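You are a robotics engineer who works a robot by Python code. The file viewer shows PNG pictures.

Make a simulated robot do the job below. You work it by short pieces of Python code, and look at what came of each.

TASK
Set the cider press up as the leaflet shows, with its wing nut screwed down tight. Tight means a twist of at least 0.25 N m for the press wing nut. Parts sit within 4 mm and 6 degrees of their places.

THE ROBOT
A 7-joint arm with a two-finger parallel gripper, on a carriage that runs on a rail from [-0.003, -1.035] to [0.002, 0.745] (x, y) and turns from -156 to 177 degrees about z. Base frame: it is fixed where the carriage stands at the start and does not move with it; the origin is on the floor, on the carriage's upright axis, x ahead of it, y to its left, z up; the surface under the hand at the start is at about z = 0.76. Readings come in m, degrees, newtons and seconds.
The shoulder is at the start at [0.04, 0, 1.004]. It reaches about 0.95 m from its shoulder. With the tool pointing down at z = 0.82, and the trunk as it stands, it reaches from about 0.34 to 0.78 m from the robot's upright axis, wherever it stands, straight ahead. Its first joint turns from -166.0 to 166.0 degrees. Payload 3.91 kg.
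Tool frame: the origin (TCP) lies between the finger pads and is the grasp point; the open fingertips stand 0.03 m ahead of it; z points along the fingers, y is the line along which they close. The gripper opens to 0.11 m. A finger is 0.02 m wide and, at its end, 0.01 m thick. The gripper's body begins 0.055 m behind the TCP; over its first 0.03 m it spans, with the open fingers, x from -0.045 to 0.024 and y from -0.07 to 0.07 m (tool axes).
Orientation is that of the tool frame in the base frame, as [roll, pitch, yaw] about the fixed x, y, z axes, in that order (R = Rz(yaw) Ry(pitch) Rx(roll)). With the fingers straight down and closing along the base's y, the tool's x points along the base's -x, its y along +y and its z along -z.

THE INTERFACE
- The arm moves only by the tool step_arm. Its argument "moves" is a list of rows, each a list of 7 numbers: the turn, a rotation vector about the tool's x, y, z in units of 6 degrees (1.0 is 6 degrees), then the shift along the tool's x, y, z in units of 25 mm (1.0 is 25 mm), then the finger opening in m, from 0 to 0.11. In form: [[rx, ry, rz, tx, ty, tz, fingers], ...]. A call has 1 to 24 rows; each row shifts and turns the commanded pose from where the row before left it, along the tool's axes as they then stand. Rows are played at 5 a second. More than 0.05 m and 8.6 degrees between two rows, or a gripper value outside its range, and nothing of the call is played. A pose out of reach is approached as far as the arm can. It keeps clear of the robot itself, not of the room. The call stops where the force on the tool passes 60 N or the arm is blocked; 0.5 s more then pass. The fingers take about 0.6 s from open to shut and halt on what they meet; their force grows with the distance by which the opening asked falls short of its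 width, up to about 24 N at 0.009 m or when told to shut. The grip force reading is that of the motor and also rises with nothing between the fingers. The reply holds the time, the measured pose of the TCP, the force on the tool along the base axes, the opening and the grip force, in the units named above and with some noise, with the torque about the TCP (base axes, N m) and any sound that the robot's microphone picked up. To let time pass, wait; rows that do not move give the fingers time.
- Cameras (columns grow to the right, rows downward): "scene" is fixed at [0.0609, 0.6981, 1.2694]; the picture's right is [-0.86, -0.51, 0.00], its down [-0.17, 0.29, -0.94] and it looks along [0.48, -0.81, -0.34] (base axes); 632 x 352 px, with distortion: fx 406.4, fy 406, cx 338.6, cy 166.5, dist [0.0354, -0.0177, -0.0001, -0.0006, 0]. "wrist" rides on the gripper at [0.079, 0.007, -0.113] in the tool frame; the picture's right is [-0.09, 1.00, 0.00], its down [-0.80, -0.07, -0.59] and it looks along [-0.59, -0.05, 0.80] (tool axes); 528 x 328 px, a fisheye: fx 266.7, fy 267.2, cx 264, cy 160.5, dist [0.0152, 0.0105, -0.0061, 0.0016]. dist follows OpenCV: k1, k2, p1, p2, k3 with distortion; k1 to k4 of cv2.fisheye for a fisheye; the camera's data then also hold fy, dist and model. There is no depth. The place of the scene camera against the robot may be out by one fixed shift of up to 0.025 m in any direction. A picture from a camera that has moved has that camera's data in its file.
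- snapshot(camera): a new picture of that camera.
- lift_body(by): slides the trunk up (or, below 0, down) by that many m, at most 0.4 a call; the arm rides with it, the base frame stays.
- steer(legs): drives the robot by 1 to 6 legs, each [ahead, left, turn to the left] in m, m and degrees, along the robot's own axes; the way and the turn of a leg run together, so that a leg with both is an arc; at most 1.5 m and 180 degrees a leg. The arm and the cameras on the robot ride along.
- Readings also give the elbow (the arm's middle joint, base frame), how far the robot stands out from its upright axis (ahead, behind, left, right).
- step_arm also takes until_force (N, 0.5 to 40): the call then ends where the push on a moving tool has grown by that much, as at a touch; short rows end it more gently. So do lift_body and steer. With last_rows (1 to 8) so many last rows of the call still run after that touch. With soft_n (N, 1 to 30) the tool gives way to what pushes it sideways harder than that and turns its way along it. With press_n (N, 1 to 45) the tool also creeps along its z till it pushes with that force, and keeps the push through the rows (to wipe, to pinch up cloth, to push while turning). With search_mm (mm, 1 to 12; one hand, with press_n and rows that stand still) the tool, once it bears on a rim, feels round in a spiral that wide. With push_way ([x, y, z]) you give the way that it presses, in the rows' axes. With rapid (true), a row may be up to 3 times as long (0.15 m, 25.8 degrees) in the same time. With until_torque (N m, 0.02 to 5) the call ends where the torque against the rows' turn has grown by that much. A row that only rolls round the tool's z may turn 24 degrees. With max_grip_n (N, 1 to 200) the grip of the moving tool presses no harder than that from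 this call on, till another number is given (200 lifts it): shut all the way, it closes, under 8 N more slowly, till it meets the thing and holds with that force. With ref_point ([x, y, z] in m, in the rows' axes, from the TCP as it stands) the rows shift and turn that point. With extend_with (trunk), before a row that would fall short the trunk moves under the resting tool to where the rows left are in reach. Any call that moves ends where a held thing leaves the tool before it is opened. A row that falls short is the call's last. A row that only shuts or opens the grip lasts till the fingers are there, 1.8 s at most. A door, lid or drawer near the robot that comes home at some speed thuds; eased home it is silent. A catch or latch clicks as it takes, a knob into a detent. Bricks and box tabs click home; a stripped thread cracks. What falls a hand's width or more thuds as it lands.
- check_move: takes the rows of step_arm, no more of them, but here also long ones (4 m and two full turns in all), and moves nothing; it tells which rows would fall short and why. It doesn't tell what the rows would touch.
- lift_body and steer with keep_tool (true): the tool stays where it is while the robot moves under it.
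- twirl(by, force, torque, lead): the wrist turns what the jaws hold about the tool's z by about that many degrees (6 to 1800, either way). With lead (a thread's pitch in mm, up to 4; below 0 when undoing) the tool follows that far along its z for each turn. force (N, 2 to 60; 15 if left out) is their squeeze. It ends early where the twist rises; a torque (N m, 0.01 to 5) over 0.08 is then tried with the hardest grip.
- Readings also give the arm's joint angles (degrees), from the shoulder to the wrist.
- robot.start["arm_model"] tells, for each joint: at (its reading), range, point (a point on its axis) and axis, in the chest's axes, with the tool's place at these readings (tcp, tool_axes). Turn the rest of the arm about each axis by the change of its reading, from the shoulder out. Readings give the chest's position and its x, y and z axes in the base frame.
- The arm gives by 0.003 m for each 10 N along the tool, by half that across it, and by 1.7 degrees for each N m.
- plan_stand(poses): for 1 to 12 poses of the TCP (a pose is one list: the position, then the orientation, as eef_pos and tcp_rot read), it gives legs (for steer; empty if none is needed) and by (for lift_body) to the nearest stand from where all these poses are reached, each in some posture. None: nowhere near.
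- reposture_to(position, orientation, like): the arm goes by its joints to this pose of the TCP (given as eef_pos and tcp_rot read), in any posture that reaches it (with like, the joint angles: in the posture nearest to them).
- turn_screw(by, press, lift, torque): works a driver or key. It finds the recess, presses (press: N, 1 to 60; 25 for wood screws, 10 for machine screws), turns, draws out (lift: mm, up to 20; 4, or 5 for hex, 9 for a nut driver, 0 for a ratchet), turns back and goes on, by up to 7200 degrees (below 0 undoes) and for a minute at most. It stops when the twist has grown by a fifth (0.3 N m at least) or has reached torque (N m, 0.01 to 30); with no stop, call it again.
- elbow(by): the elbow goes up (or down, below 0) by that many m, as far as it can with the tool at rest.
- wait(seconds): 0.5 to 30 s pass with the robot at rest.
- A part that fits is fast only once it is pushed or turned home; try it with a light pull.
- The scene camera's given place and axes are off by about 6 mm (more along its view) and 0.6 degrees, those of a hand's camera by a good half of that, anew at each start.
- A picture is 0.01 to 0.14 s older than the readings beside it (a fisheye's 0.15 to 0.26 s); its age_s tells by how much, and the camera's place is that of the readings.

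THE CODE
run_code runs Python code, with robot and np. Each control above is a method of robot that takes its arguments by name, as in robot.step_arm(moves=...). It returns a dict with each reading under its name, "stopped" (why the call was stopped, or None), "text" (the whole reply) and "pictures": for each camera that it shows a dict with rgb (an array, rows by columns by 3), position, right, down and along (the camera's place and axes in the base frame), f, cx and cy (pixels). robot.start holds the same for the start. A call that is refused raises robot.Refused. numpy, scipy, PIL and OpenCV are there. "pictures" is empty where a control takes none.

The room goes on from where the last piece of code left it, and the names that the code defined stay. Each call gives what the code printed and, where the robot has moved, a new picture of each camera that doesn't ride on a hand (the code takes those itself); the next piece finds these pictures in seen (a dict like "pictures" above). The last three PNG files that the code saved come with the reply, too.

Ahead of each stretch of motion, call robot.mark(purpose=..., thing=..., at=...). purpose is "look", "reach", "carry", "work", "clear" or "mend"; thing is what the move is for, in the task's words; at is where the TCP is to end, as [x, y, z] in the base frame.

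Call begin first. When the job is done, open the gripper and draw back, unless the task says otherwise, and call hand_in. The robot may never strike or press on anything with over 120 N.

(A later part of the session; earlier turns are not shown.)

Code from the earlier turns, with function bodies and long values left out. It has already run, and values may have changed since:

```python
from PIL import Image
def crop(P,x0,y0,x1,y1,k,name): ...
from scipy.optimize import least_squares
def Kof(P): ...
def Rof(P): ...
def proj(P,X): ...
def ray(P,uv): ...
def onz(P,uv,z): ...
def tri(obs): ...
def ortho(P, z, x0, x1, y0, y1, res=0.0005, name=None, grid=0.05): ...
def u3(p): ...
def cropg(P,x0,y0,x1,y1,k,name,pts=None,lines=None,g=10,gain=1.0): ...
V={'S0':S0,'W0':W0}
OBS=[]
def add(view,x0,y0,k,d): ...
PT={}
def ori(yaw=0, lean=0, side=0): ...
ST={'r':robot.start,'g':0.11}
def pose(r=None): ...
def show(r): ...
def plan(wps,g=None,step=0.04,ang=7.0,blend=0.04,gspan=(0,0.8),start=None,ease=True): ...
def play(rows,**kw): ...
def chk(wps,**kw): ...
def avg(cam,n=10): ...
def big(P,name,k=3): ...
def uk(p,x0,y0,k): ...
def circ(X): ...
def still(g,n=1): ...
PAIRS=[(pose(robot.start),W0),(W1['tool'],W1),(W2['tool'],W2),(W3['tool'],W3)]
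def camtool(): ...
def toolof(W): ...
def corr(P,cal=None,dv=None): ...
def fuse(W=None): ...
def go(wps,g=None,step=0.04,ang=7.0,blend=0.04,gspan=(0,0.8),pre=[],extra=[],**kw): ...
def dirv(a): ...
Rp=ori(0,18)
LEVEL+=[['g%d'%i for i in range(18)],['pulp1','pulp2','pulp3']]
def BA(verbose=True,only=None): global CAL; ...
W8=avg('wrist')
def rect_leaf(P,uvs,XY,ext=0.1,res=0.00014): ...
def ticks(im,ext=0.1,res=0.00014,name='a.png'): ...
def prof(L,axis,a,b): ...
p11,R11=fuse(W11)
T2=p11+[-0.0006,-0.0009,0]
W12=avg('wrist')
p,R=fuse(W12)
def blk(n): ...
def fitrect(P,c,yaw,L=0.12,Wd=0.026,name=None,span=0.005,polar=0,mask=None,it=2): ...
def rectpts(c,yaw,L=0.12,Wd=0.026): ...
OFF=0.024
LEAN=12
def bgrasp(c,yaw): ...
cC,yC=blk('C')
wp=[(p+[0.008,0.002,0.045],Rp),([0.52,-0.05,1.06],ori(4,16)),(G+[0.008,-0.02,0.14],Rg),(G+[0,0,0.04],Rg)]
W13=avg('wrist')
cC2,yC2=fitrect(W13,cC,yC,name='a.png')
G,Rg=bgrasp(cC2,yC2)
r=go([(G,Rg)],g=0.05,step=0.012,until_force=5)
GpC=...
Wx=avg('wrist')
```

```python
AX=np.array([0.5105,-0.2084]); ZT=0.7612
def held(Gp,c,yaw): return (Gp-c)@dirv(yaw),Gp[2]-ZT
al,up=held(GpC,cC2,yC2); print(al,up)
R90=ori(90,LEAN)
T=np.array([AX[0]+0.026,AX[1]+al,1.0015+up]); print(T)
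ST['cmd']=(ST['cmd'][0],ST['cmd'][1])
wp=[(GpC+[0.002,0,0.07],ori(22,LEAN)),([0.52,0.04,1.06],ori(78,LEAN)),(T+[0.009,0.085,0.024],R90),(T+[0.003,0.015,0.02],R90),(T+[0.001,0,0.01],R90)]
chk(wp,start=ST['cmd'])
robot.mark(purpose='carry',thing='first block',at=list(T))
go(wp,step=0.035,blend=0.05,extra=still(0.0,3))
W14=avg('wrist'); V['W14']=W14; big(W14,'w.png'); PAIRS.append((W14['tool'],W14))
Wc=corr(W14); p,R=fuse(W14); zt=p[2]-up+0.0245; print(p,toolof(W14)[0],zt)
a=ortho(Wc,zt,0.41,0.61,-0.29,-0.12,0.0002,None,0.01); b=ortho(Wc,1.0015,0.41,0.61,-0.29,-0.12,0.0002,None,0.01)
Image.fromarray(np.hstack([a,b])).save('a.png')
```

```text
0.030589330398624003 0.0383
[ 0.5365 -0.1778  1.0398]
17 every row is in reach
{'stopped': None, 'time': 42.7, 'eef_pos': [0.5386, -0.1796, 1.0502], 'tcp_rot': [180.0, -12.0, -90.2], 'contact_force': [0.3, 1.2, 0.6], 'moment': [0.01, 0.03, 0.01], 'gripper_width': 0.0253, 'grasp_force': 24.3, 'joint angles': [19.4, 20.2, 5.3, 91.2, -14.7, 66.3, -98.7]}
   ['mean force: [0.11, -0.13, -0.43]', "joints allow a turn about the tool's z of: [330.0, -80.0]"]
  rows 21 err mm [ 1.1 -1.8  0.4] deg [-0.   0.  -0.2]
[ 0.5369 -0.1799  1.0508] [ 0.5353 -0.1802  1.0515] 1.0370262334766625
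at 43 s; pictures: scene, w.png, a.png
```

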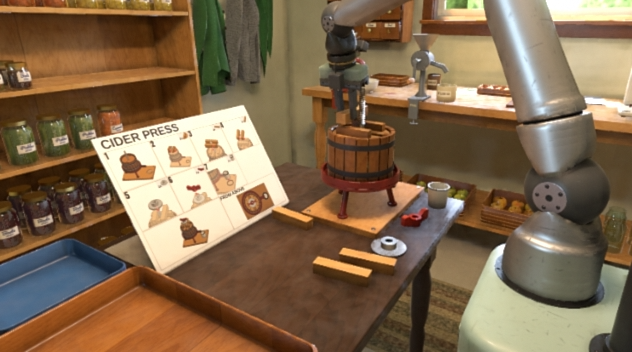

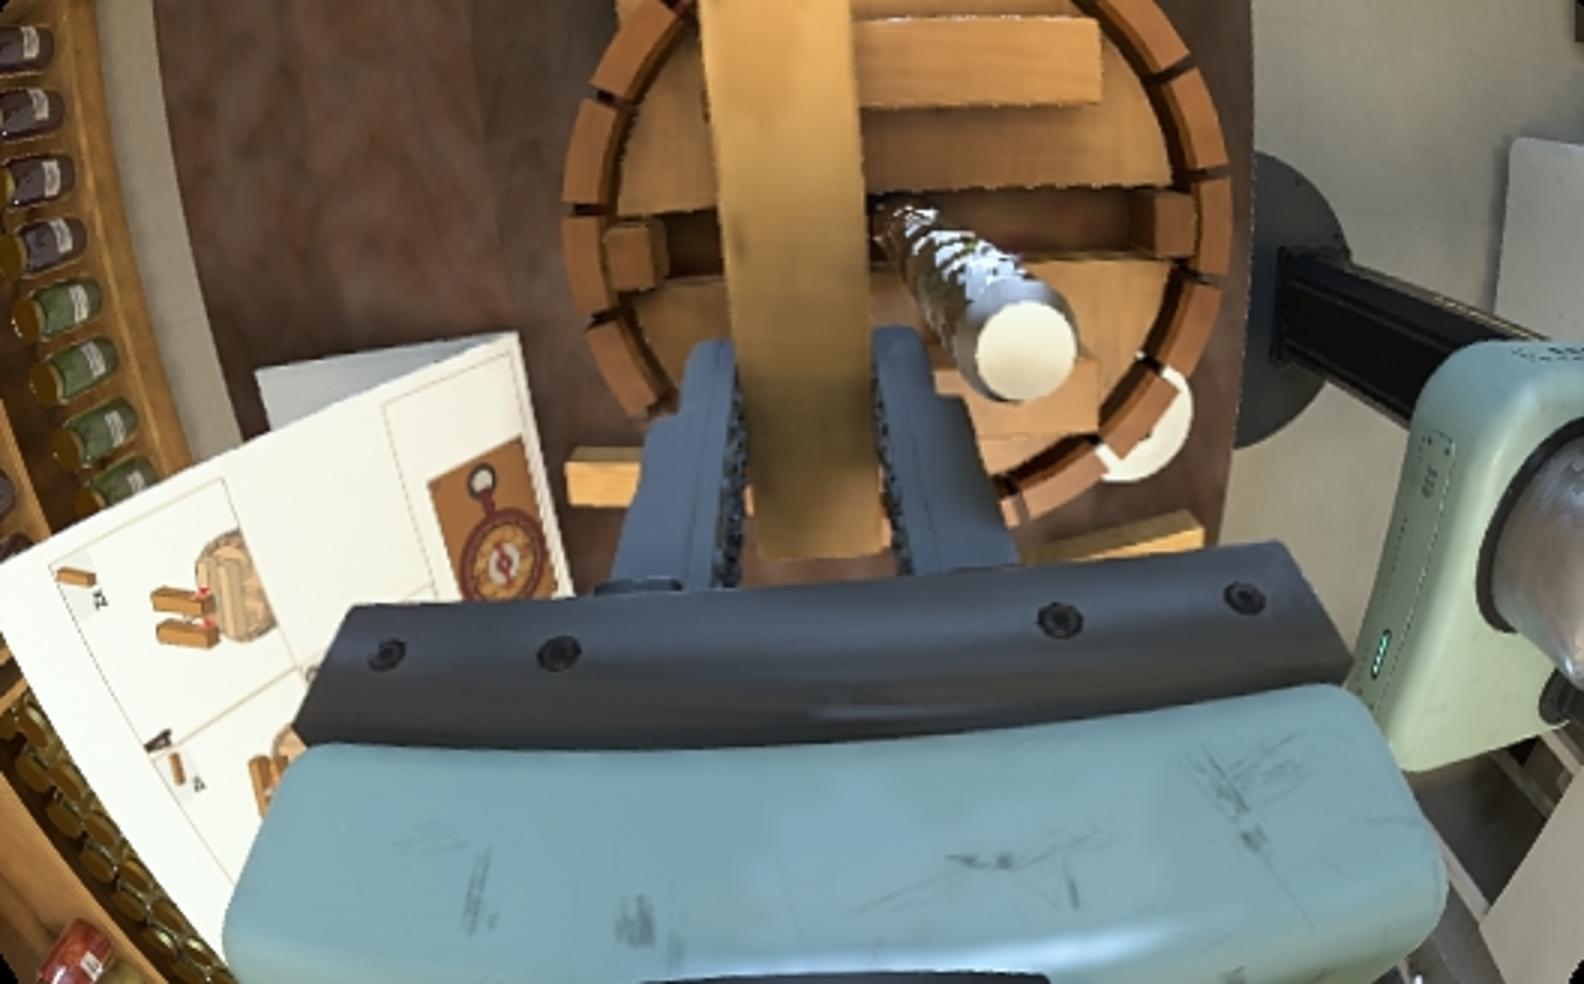

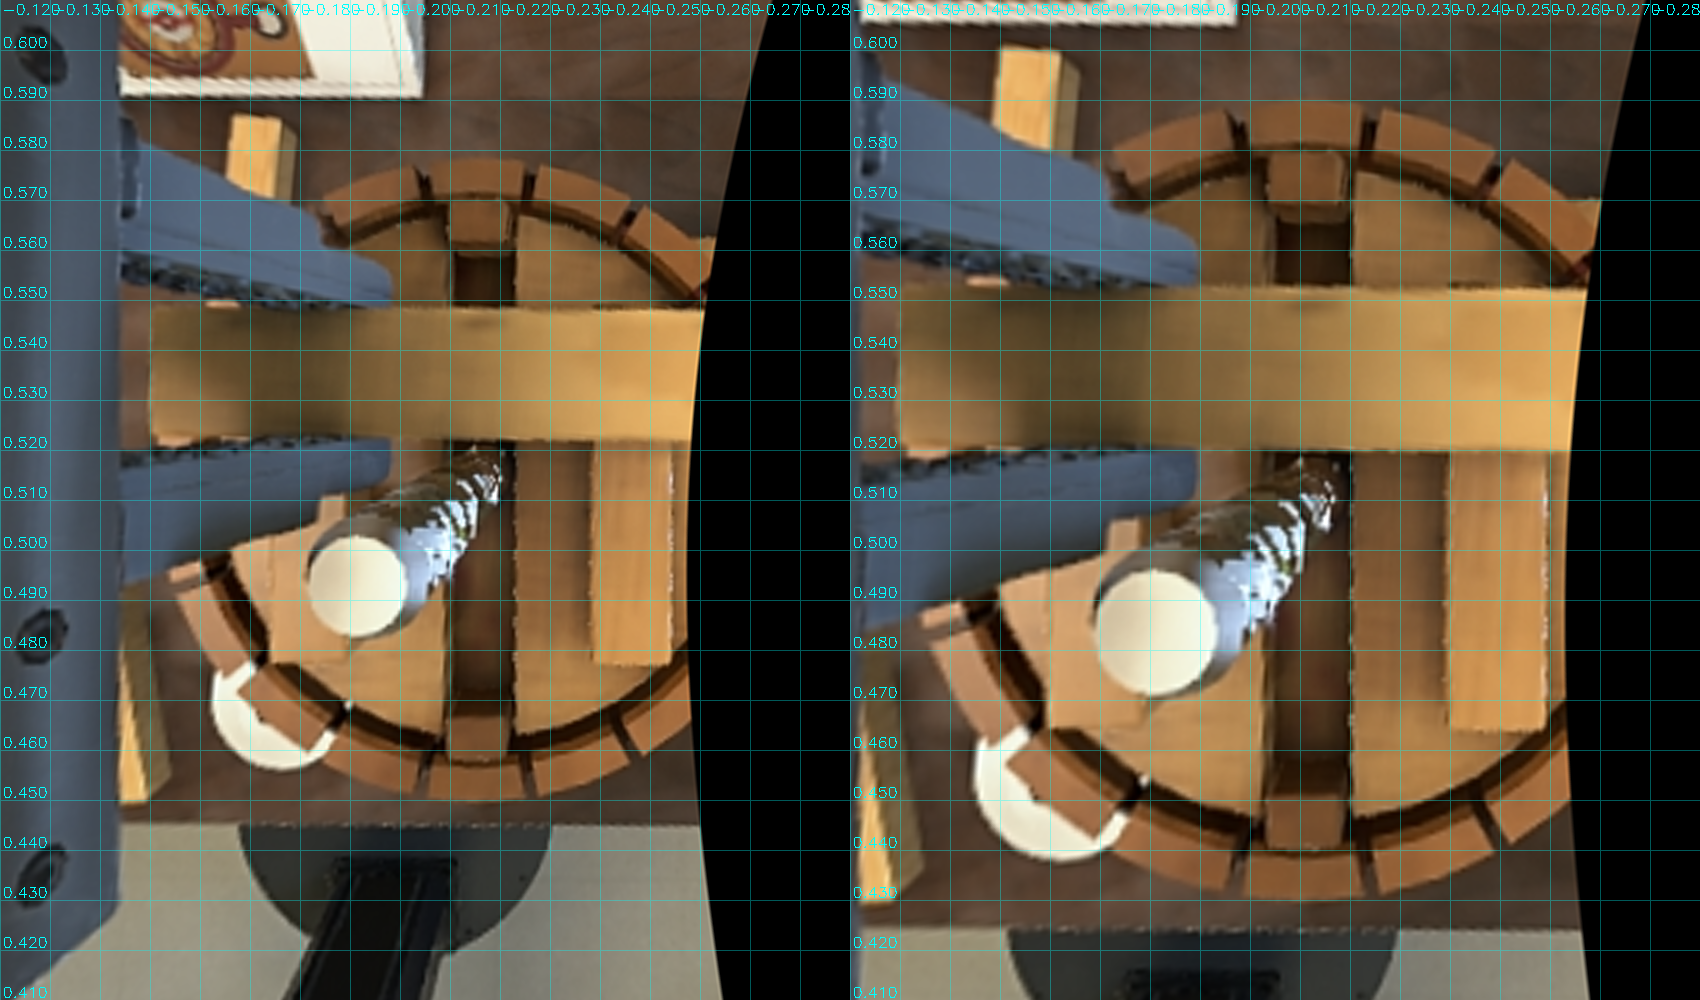

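```python
add('W14',0,0,3,{'sp_top':(1025,352),'g0':(1205,281),'g1':(1211,171),'g2':(1175,71),'g9':(585,210),'g10':(601,319),'g8':(607,97),'g17':(1165,383),'R_nr':(1100,18),'R_nl':(1101,101),'leaf_br':(517,331)})
Wc=corr(W14); print(onz(Wc,u3((1025,352)),1.0937)); print(circ(onz(Wc,[uv for v,n,uv in OBS if v=='W14' and n[0]=='g'],0.9882)))
e=onz(Wc,[u3(p_) for p_ in [(757,558),(884,554),(697,3),(850,3)]],zt); print(e,np.linalg.norm(e[0]-e[1]))
print(onz(Wc,[u3(p_) for p_ in [(1100,18),(1101,101),(1093,358),(1098,433),(1000,436)]],1.001))
print(camtool()[2])
```

```text
[ 0.5078 -0.2079  1.0937]
(array([ 0.5084, -0.2089]), np.float64(0.0801297608390494), array([-0.3,  0.5, -0.3, -0.3,  0. ,  0.3,  0.2]))
[[ 0.5491 -0.1509  1.037 ]
 [ 0.5224 -0.1496  1.037 ]
 [ 0.5482 -0.2603  1.037 ]
 [ 0.5218 -0.2575  1.037 ]] 0.026727316902210953
[[ 0.4633 -0.2591  1.001 ]
 [ 0.4641 -0.2398  1.001 ]
 [ 0.4663 -0.1783  1.001 ]
 [ 0.464  -0.1585  1.001 ]
 [ 0.4899 -0.1596  1.001 ]]
[[ 0.0781  0.0051 -0.1119]
 [ 0.0791  0.0052 -0.1126]
 [ 0.0778  0.0061 -0.1134]
 [ 0.0784  0.005  -0.1128]
 [ 0.0777  0.0042 -0.113 ]
 [ 0.0778  0.0044 -0.113 ]
 [ 0.0789  0.0052 -0.1121]
 [ 0.0798  0.0048 -0.1123]
 [ 0.0785  0.0043 -0.113 ]
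 [ 0.0773  0.0047 -0.1126]
 [ 0.078   0.0045 -0.1121]
 [ 0.0786  0.0047 -0.1138]
 [ 0.0776  0.0042 -0.1129]
 [ 0.079   0.0084 -0.1141]]
at 43 s; pictures: none, as the robot has not moved
```

```python
PAIRS.pop()
p,R=pose(); ST['cmd']=(p,R)
T=p+[-0.0012,0.0016,0]; T[2]=1.0015+up
r=go([(T+[0,0,0.005],R90),(T+[0,0,-0.006],R90)],step=0.004,blend=0.002,until_force=2.5)
W15=avg('wrist'); big(W15,'w.png')
def relblock(W,top_uv,zt,ends):
    Wc=corr(W); a=onz(Wc,u3(top_uv),1.0937); e=onz(Wc,[u3(q) for q in ends],zt); print('axis',a,'end mid rel',(e[:2].mean(0)-a)[:2])
```

```text
{'stopped': "stopped in row 5: the force on the tool changed by as much as was asked; the commanded pose now lies on the row's line, as far along as the tool got", 'time': 44.3, 'eef_pos': [0.5366, -0.1758, 1.042], 'tcp_rot': [179.9, -12.1, -90.2], 'contact_force': [1.0, -0.1, 0.0], 'moment': [0.02, -0.01, 0.02], 'gripper_width': 0.0253, 'grasp_force': 24.4, 'joint angles': [19.1, 20.4, 5.3, 92.7, -14.9, 64.8, -97.9]}
   ["joints allow a turn about the tool's z of: [330.0, -80.0]", "stopped in row 5: the force on the tool changed by as much as was asked; the commanded pose now lies on the row's line, as far along as the tool got"]
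  rows 6 err mm [-0.8  2.2  8.2] deg [-0.1   0.1  -0.22]
at 44 s; pictures: scene, w.png
```

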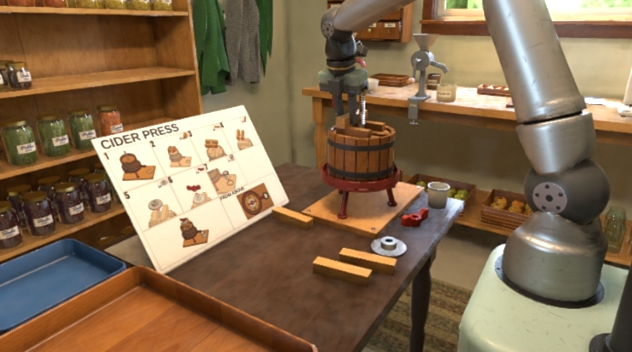

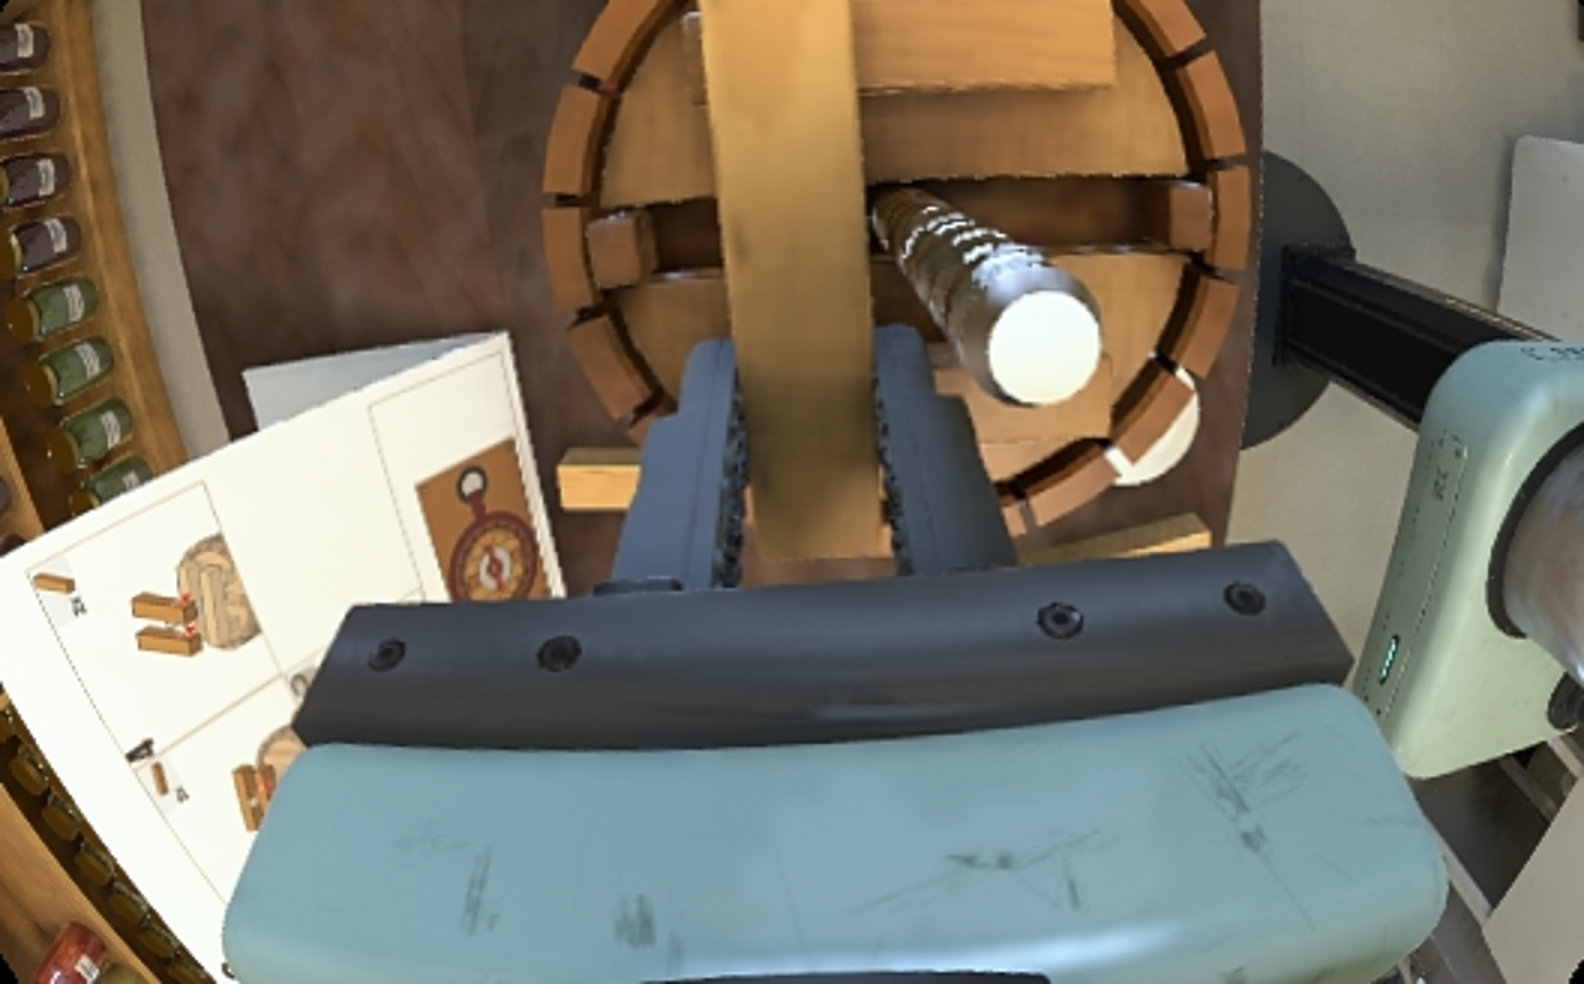

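```python
p,R=pose(); zt=toolof(W15)[0][2]-0.001-up+0.0245; print(toolof(W15)[0],zt)
relblock(W15,(1044,348),zt,[(757,558),(884,554)])
print(circ(onz(corr(W15),[u3(q) for q in [(1220,274),(1227,159),(1190,54),(566,201),(586,315),(590,81),(1177,381)]],0.9882)))
Sx=avg('scene'); cropg(Sx,305,70,415,160,12,'b.png',gain=1.4)
```

```text
[ 0.5333 -0.1771  1.0402] 1.02541301590482
axis [ 0.507  -0.2085  1.0937] end mid rel [0.027  0.0616]
(array([ 0.5076, -0.21  ]), np.float64(0.07958907239953435), array([-0.3,  0.5, -0.3,  0. , -0.1,  0.1,  0.1]))
at 44 s; pictures: b.png
```

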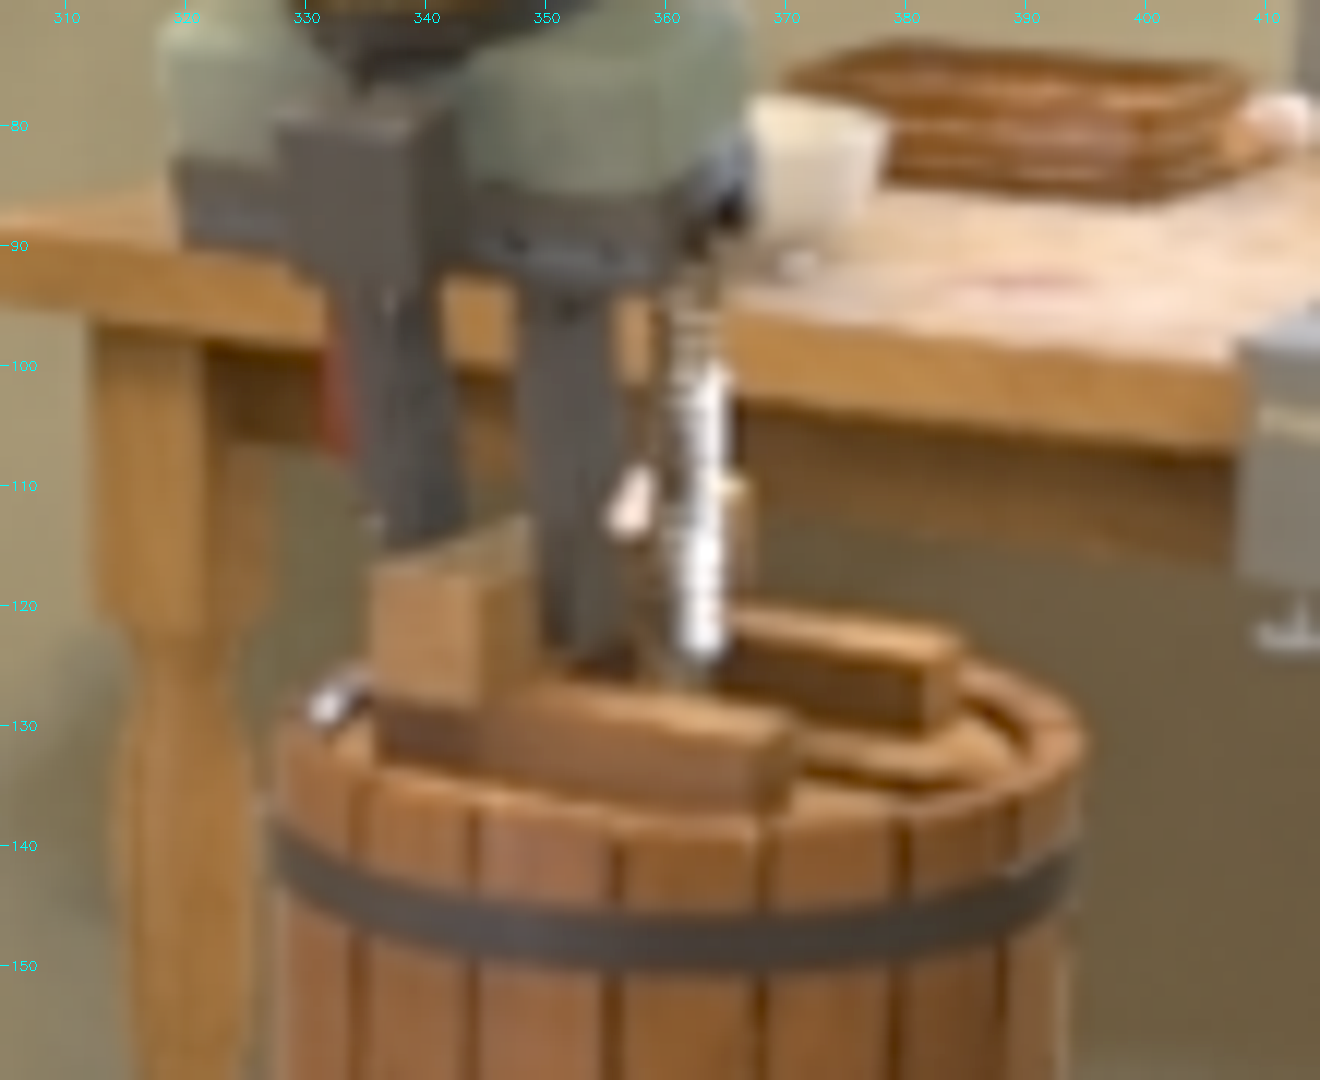

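```python
ST['cmd']=pose()
p=pose()[0]
go([(p+[0,-0.0018,-0.0005],None)],step=0.004,extra=still(0.0,1))
p=pose()[0]
assert abs(p[1]+0.178)<0.0016 and abs(p[0]-0.5367)<0.0016
robot.mark(purpose='clear',thing='first block',at=list(p))
play(still(0.035))
cA,yA=blk('A'); G,Rg=bgrasp(cA,yA)
wp=[(p+[0,0.008,0.04],R90),([0.49,-0.06,1.08],ori(60,LEAN)),(G+[0.01,0.0,0.2],ori(20,LEAN)),(G+[0.003,0,0.10],Rg),(G+[0,0,0.035],Rg)]
chk(wp,start=ST['cmd'])
robot.mark(purpose='reach',thing='second block',at=list(G))
go(wp,g=0.048,gspan=(0.3,0.9),blend=0.03,extra=still(0.048,3))
W16=avg('wrist'); V['W16']=W16; big(W16,'w.png'); PAIRS.append((W16['tool'],W16))
cA2,yA2=fitrect(W16,cA,yA,name='a.png')
```

```text
{'stopped': None, 'time': 45.0, 'eef_pos': [0.5346, -0.1774, 1.0405], 'tcp_rot': [180.0, -12.1, -90.2], 'contact_force': [-0.2, 0.3, -0.7], 'moment': [0.03, -0.01, 0.0], 'gripper_width': 0.0253, 'grasp_force': 24.1, 'joint angles': [19.3, 20.5, 5.2, 92.6, -14.9, 64.8, -98.2]}
   ["joints allow a turn about the tool's z of: [330.0, -80.0]"]
  rows 3 err mm [-2.   0.2 -1. ] deg [-0.   -0.1   0.02]
Traceback (most recent call last):
  File "code34", line 6, in <module>
    assert abs(p[1]+0.178)<0.0016 and abs(p[0]-0.5367)<0.0016
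           ^^^^^^^^^^^^^^^^^^^^^^^^^^^^^^^^^^^^^^^^^^^^^^^^^^
AssertionError
at 45 s; pictures: scene
```

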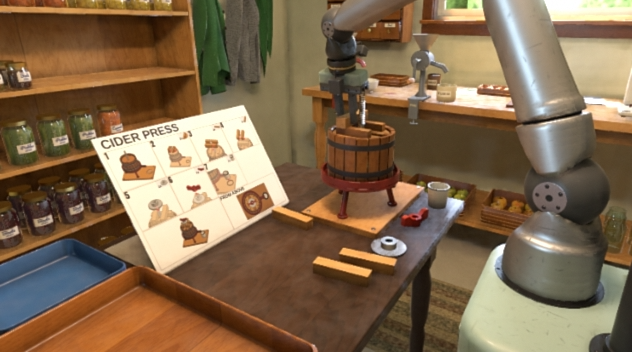

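```python
def fitcirc(P,c,r,span=0.002,name=None,arcs=None,sign=0,n=72,it=3,quiet=False):
    from scipy.ndimage import map_coordinates, gaussian_filter1d
    c=np.array(c,float); Pc=corr(P); img=P['f32']
    an=np.arange(0,360,360/n)
    if arcs: an=np.concatenate([np.arange(a,b,360/n) for a,b in arcs])
    for k in range(it):
        ts=np.linspace(-span,span,81); pts=[]
        for a in an:
            X=c+(r+ts[:,None])*dirv(a); uv=proj(Pc,X)
            if uv[:,1].min()<0.5: continue
            pr=np.array([map_coordinates(img[...,ch],[uv[:,1],uv[:,0]],order=1) for ch in range(3)])
            g=gaussian_filter1d(pr,3,axis=1,order=1); s=np.linalg.norm(g,axis=0) if sign==0 else sign*g.sum(0)
            pts.append(X[np.argmax(s)])
        pts=np.array(pts)
        s=least_squares(lambda q:np.linalg.norm(pts[:,:2]-q[:2],axis=1)-q[2],[c[0],c[1],r],loss='cauchy',f_scale=0.0002)
        c[:2]=s.x[:2]; r=s.x[2]; span=max(span*0.6,0.0006)
    if not quiet: print('circle',c,round(r,4),'med',np.median(abs(s.fun)).round(5))
    if name:
        L=proj(Pc,[c+r*dirv(a) for a in range(0,361,6)]); m=L.mean(0).astype(int); h=int(np.ptp(L,axis=0).max()/2+20)
        cropg(P,max(m[0]-h,0),max(m[1]-h,0),m[0]+h,m[1]+h,max(int(450/h),3),name,lines=[L])
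    return c,r
Wx=avg('wrist'); big(Wx,'w.png')
a,_=fitcirc(Wx,[0.5075,-0.2085,1.0937],0.006,name='a.png',sign=-1)
e=onz(corr(Wx),[u3(q) for q in [(757,558),(884,554)]],1.0255); print(toolof(Wx)[0],e.mean(0)-a)
```

```text
circle [ 0.508  -0.2101  1.0937] 0.0061 med 5e-05
[ 0.5344 -0.181   1.0399] [ 0.0271  0.0591 -0.0682]
at 45 s; pictures: w.png, a.png
```

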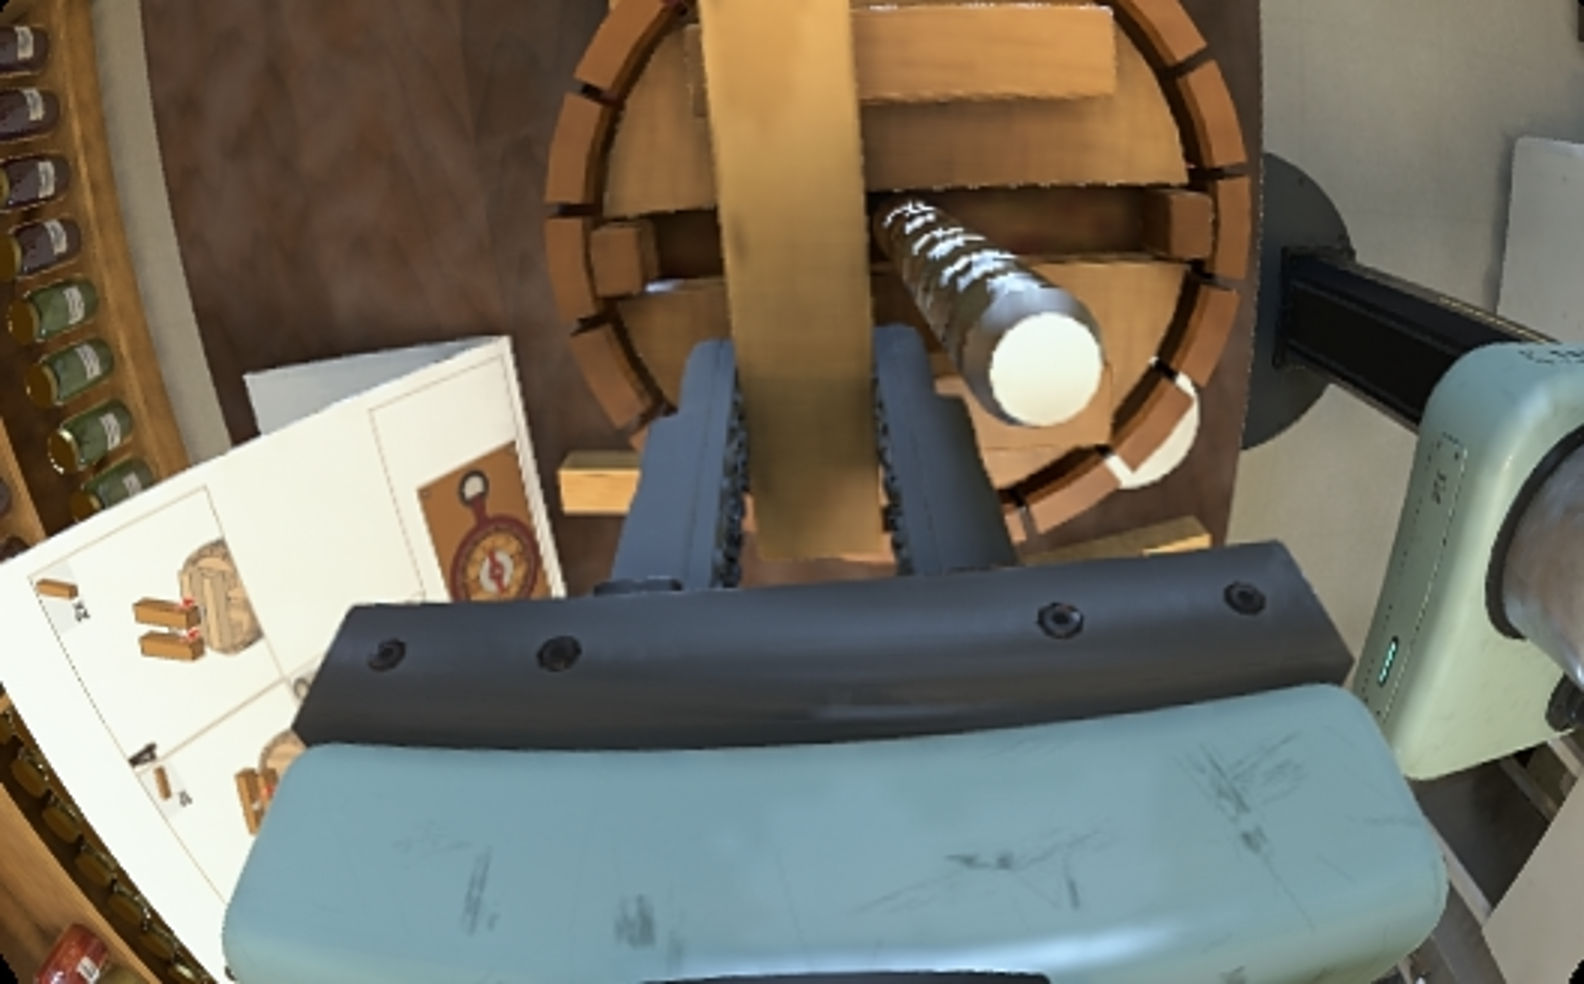

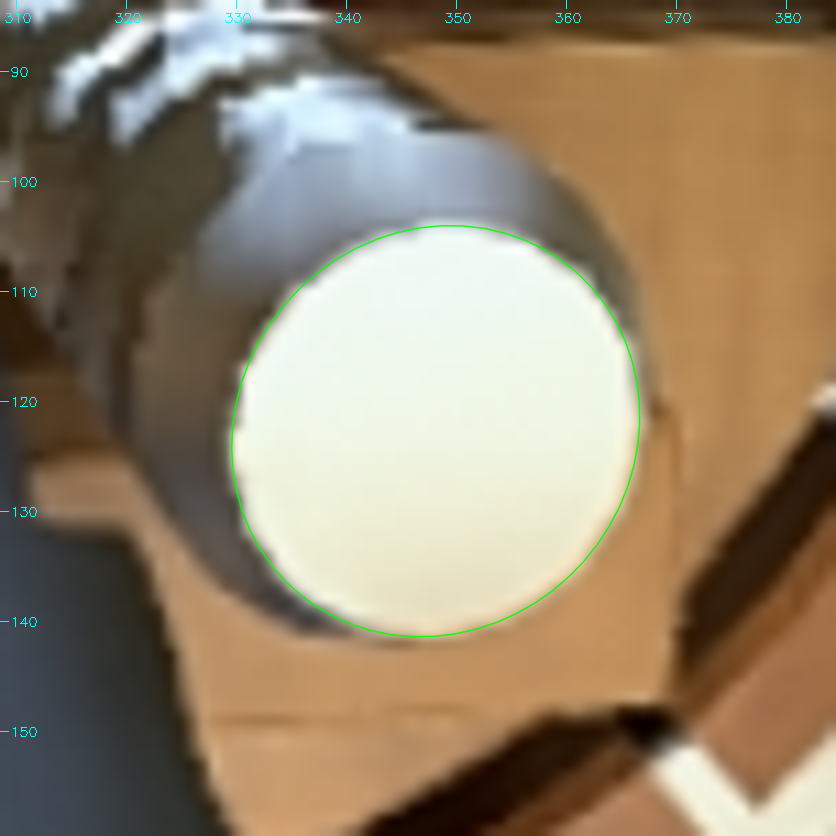

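```python
p=np.array([0.5365,-0.1785,1.0405]); ST['cmd']=(p,R90)
robot.mark(purpose='clear',thing='first block',at=list(p))
play(still(0.035))
cA,yA=blk('A'); G,Rg=bgrasp(cA,yA)
wp=[(p+[0,0.008,0.04],R90),([0.49,-0.06,1.08],ori(60,LEAN)),(G+[0.01,0.0,0.2],ori(20,LEAN)),(G+[0.003,0,0.10],Rg),(G+[0,0,0.035],Rg)]
chk(wp,start=ST['cmd'])
robot.mark(purpose='reach',thing='second block',at=list(G))
go(wp,g=0.048,gspan=(0.3,0.9),blend=0.03,extra=still(0.048,3))
W16=avg('wrist'); V['W16']=W16; big(W16,'w.png'); PAIRS.append((W16['tool'],W16))
cA2,yA2=fitrect(W16,cA,yA,name='a.png'); print(cA,yA,toolof(W16)[0])
```

```text
{'stopped': None, 'time': 45.6, 'eef_pos': [0.5363, -0.177, 1.0391], 'tcp_rot': [180.0, -12.1, -90.2], 'contact_force': [-0.7, -0.6, 0.5], 'moment': [-0.02, 0.02, 0.03], 'gripper_width': 0.035, 'grasp_force': 0.1, 'joint angles': [19.3, 20.6, 5.2, 92.7, -14.9, 64.6, -98.1]}
   ['mean force: [-0.22, -0.04, -0.09]', "joints allow a turn about the tool's z of: [330.0, -80.0]"]
17 every row is in reach
{'stopped': None, 'time': 49.7, 'eef_pos': [0.3953, 0.0245, 0.8306], 'tcp_rot': [-179.8, -12.1, -170.0], 'contact_force': [-0.4, -0.4, -0.5], 'moment': [-0.01, 0.02, 0.02], 'gripper_width': 0.047, 'grasp_force': 0.1, 'joint angles': [-1.5, 25.5, 3.7, 126.6, -4.3, 40.2, -1.5]}
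   ['mean force: [0.51, 0.04, 0.21]', "joints allow a turn about the tool's z of: [240.0, -230.0]"]
  rows 20 err mm [-2.3 -0.9 -1.2] deg [-0.21  0.07  0.42]
rect [0.3678 0.022  0.7856] yaw 9.40 L 0.1200 W 0.0255 med 0.00017
[0.3678 0.0204 0.7856] 9.62588150305001 [0.396  0.0257 0.831 ]
at 50 s; pictures: scene, w.png, a.png
```

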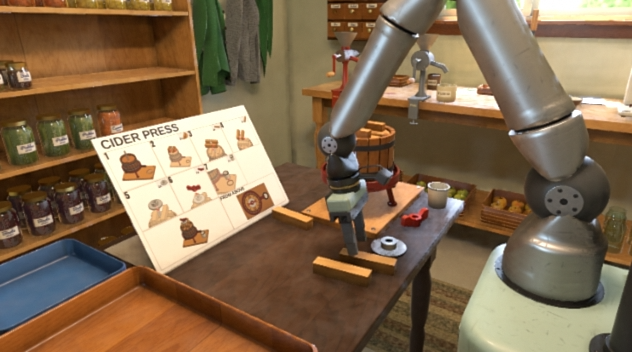

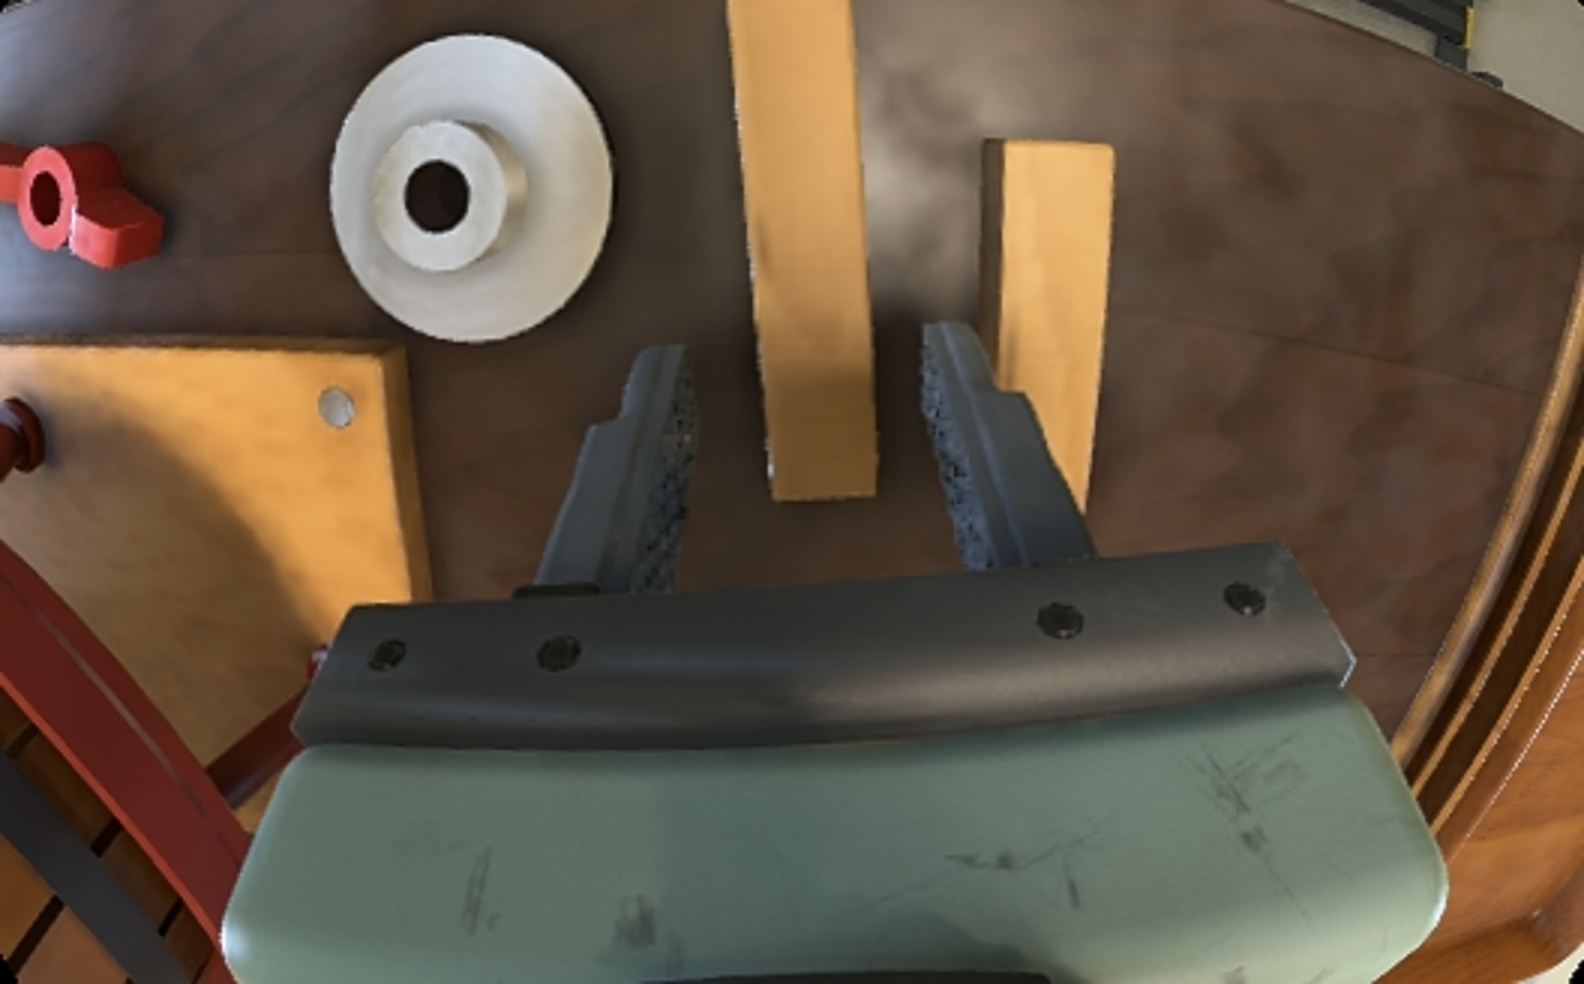

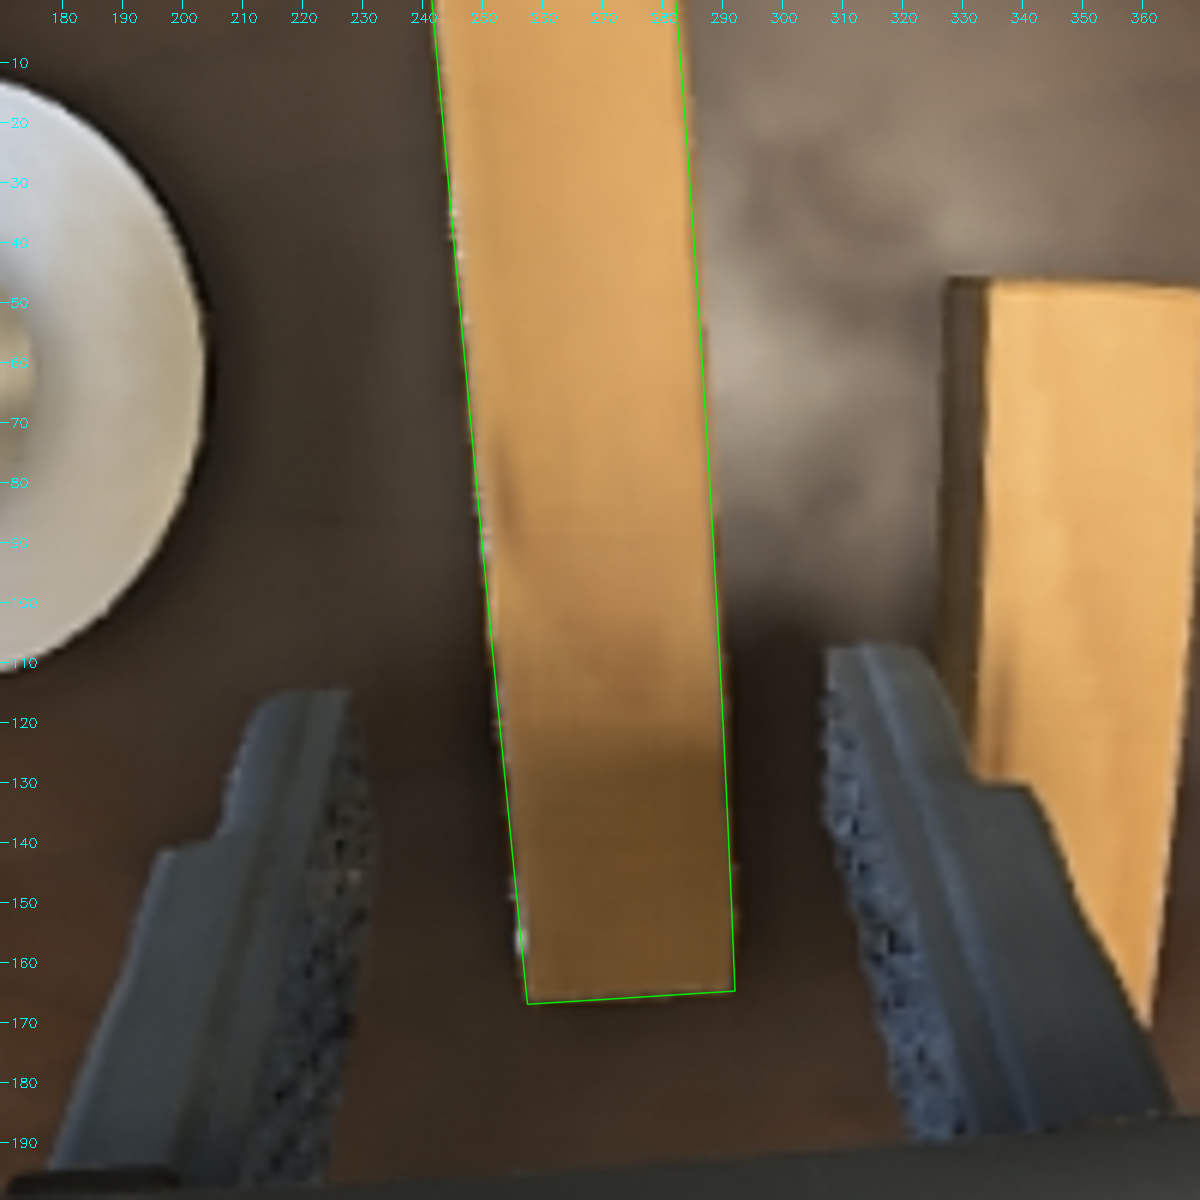

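```python
G,Rg=bgrasp(cA2,yA2); d=G-toolof(W16)[0]; G=ST['cmd'][0]+d
r=go([(G+[0,0,0.001],Rg)],g=0.048,step=0.012,until_force=5)
assert not r['stopped']
r=play(still(0.0)); assert abs(r['gripper_width']-0.0255)<0.002
GpA=ST['cmd'][0]; al=OFF+0.0062; up=GpA[2]-ZT; print(up)
T=np.array([AX[0]-0.026,AX[1]+al,1.0015+up]); print(T)
wp=[(GpA+[0.0,0.003,0.08],ori(14,LEAN)),([0.43,0.04,1.065],ori(76,LEAN)),(T+[-0.010,0.10,0.027],R90),(T+[-0.003,0.015,0.02],R90),(T+[-0.0005,0,0.01],R90)]
chk(wp,start=ST['cmd'])
robot.mark(purpose='carry',thing='second block',at=list(T))
go(wp,step=0.035,blend=0.05,extra=still(0.0,3))
W17=avg('wrist'); V['W17']=W17; big(W17,'w.png')
a,_=fitcirc(W17,[0.508,-0.2092,1.0937],0.006,span=0.003,name='a.png',sign=-1)
p=toolof(W17)[0]; print(p)
```

```text
{'stopped': None, 'time': 51.4, 'eef_pos': [0.399, 0.0256, 0.7983], 'tcp_rot': [-179.9, -12.1, -170.5], 'contact_force': [-0.6, 0.1, 0.1], 'moment': [0.04, 0.01, 0.0], 'gripper_width': 0.047, 'grasp_force': 0.0, 'joint angles': [-2.1, 30.1, 3.2, 126.4, -4.6, 35.7, -0.4]}
   ["joints allow a turn about the tool's z of: [240.0, -230.0]"]
  rows 4 err mm [ 0.6 -0.8  0.1] deg [-0.11  0.08  0.12]
{'stopped': None, 'time': 52.0, 'eef_pos': [0.3989, 0.0256, 0.7984], 'tcp_rot': [-179.9, -12.1, -170.5], 'contact_force': [0.6, 0.9, 0.1], 'moment': [0.03, 0.03, -0.01], 'gripper_width': 0.0249, 'grasp_force': 24.0, 'joint angles': [-2.1, 30.1, 3.2, 126.4, -4.6, 35.7, -0.4]}
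   ['mean force: [0.25, -0.26, -0.31]', "joints allow a turn about the tool's z of: [240.0, -230.0]"]
0.037047304254151814
[ 0.4845 -0.1782  1.0385]
18 every row is in reach
{'stopped': None, 'time': 56.5, 'eef_pos': [0.4842, -0.1781, 1.05], 'tcp_rot': [179.8, -12.0, -90.3], 'contact_force': [0.1, 0.2, -0.5], 'moment': [0.06, 0.05, 0.01], 'gripper_width': 0.0249, 'grasp_force': 24.2, 'joint angles': [18.0, 13.0, 1.3, 101.6, -13.4, 62.9, -100.5]}
   ['mean force: [0.22, 0.05, -0.38]', "joints allow a turn about the tool's z of: [340.0, -70.0]"]
  rows 22 err mm [0.2 0.1 1.5] deg [ 0.    0.2  -0.34]
circle [ 0.5092 -0.2087  1.0937] 0.0061 med 5e-05
[ 0.4829 -0.1799  1.0507]
at 57 s; pictures: scene, w.png, a.png
```

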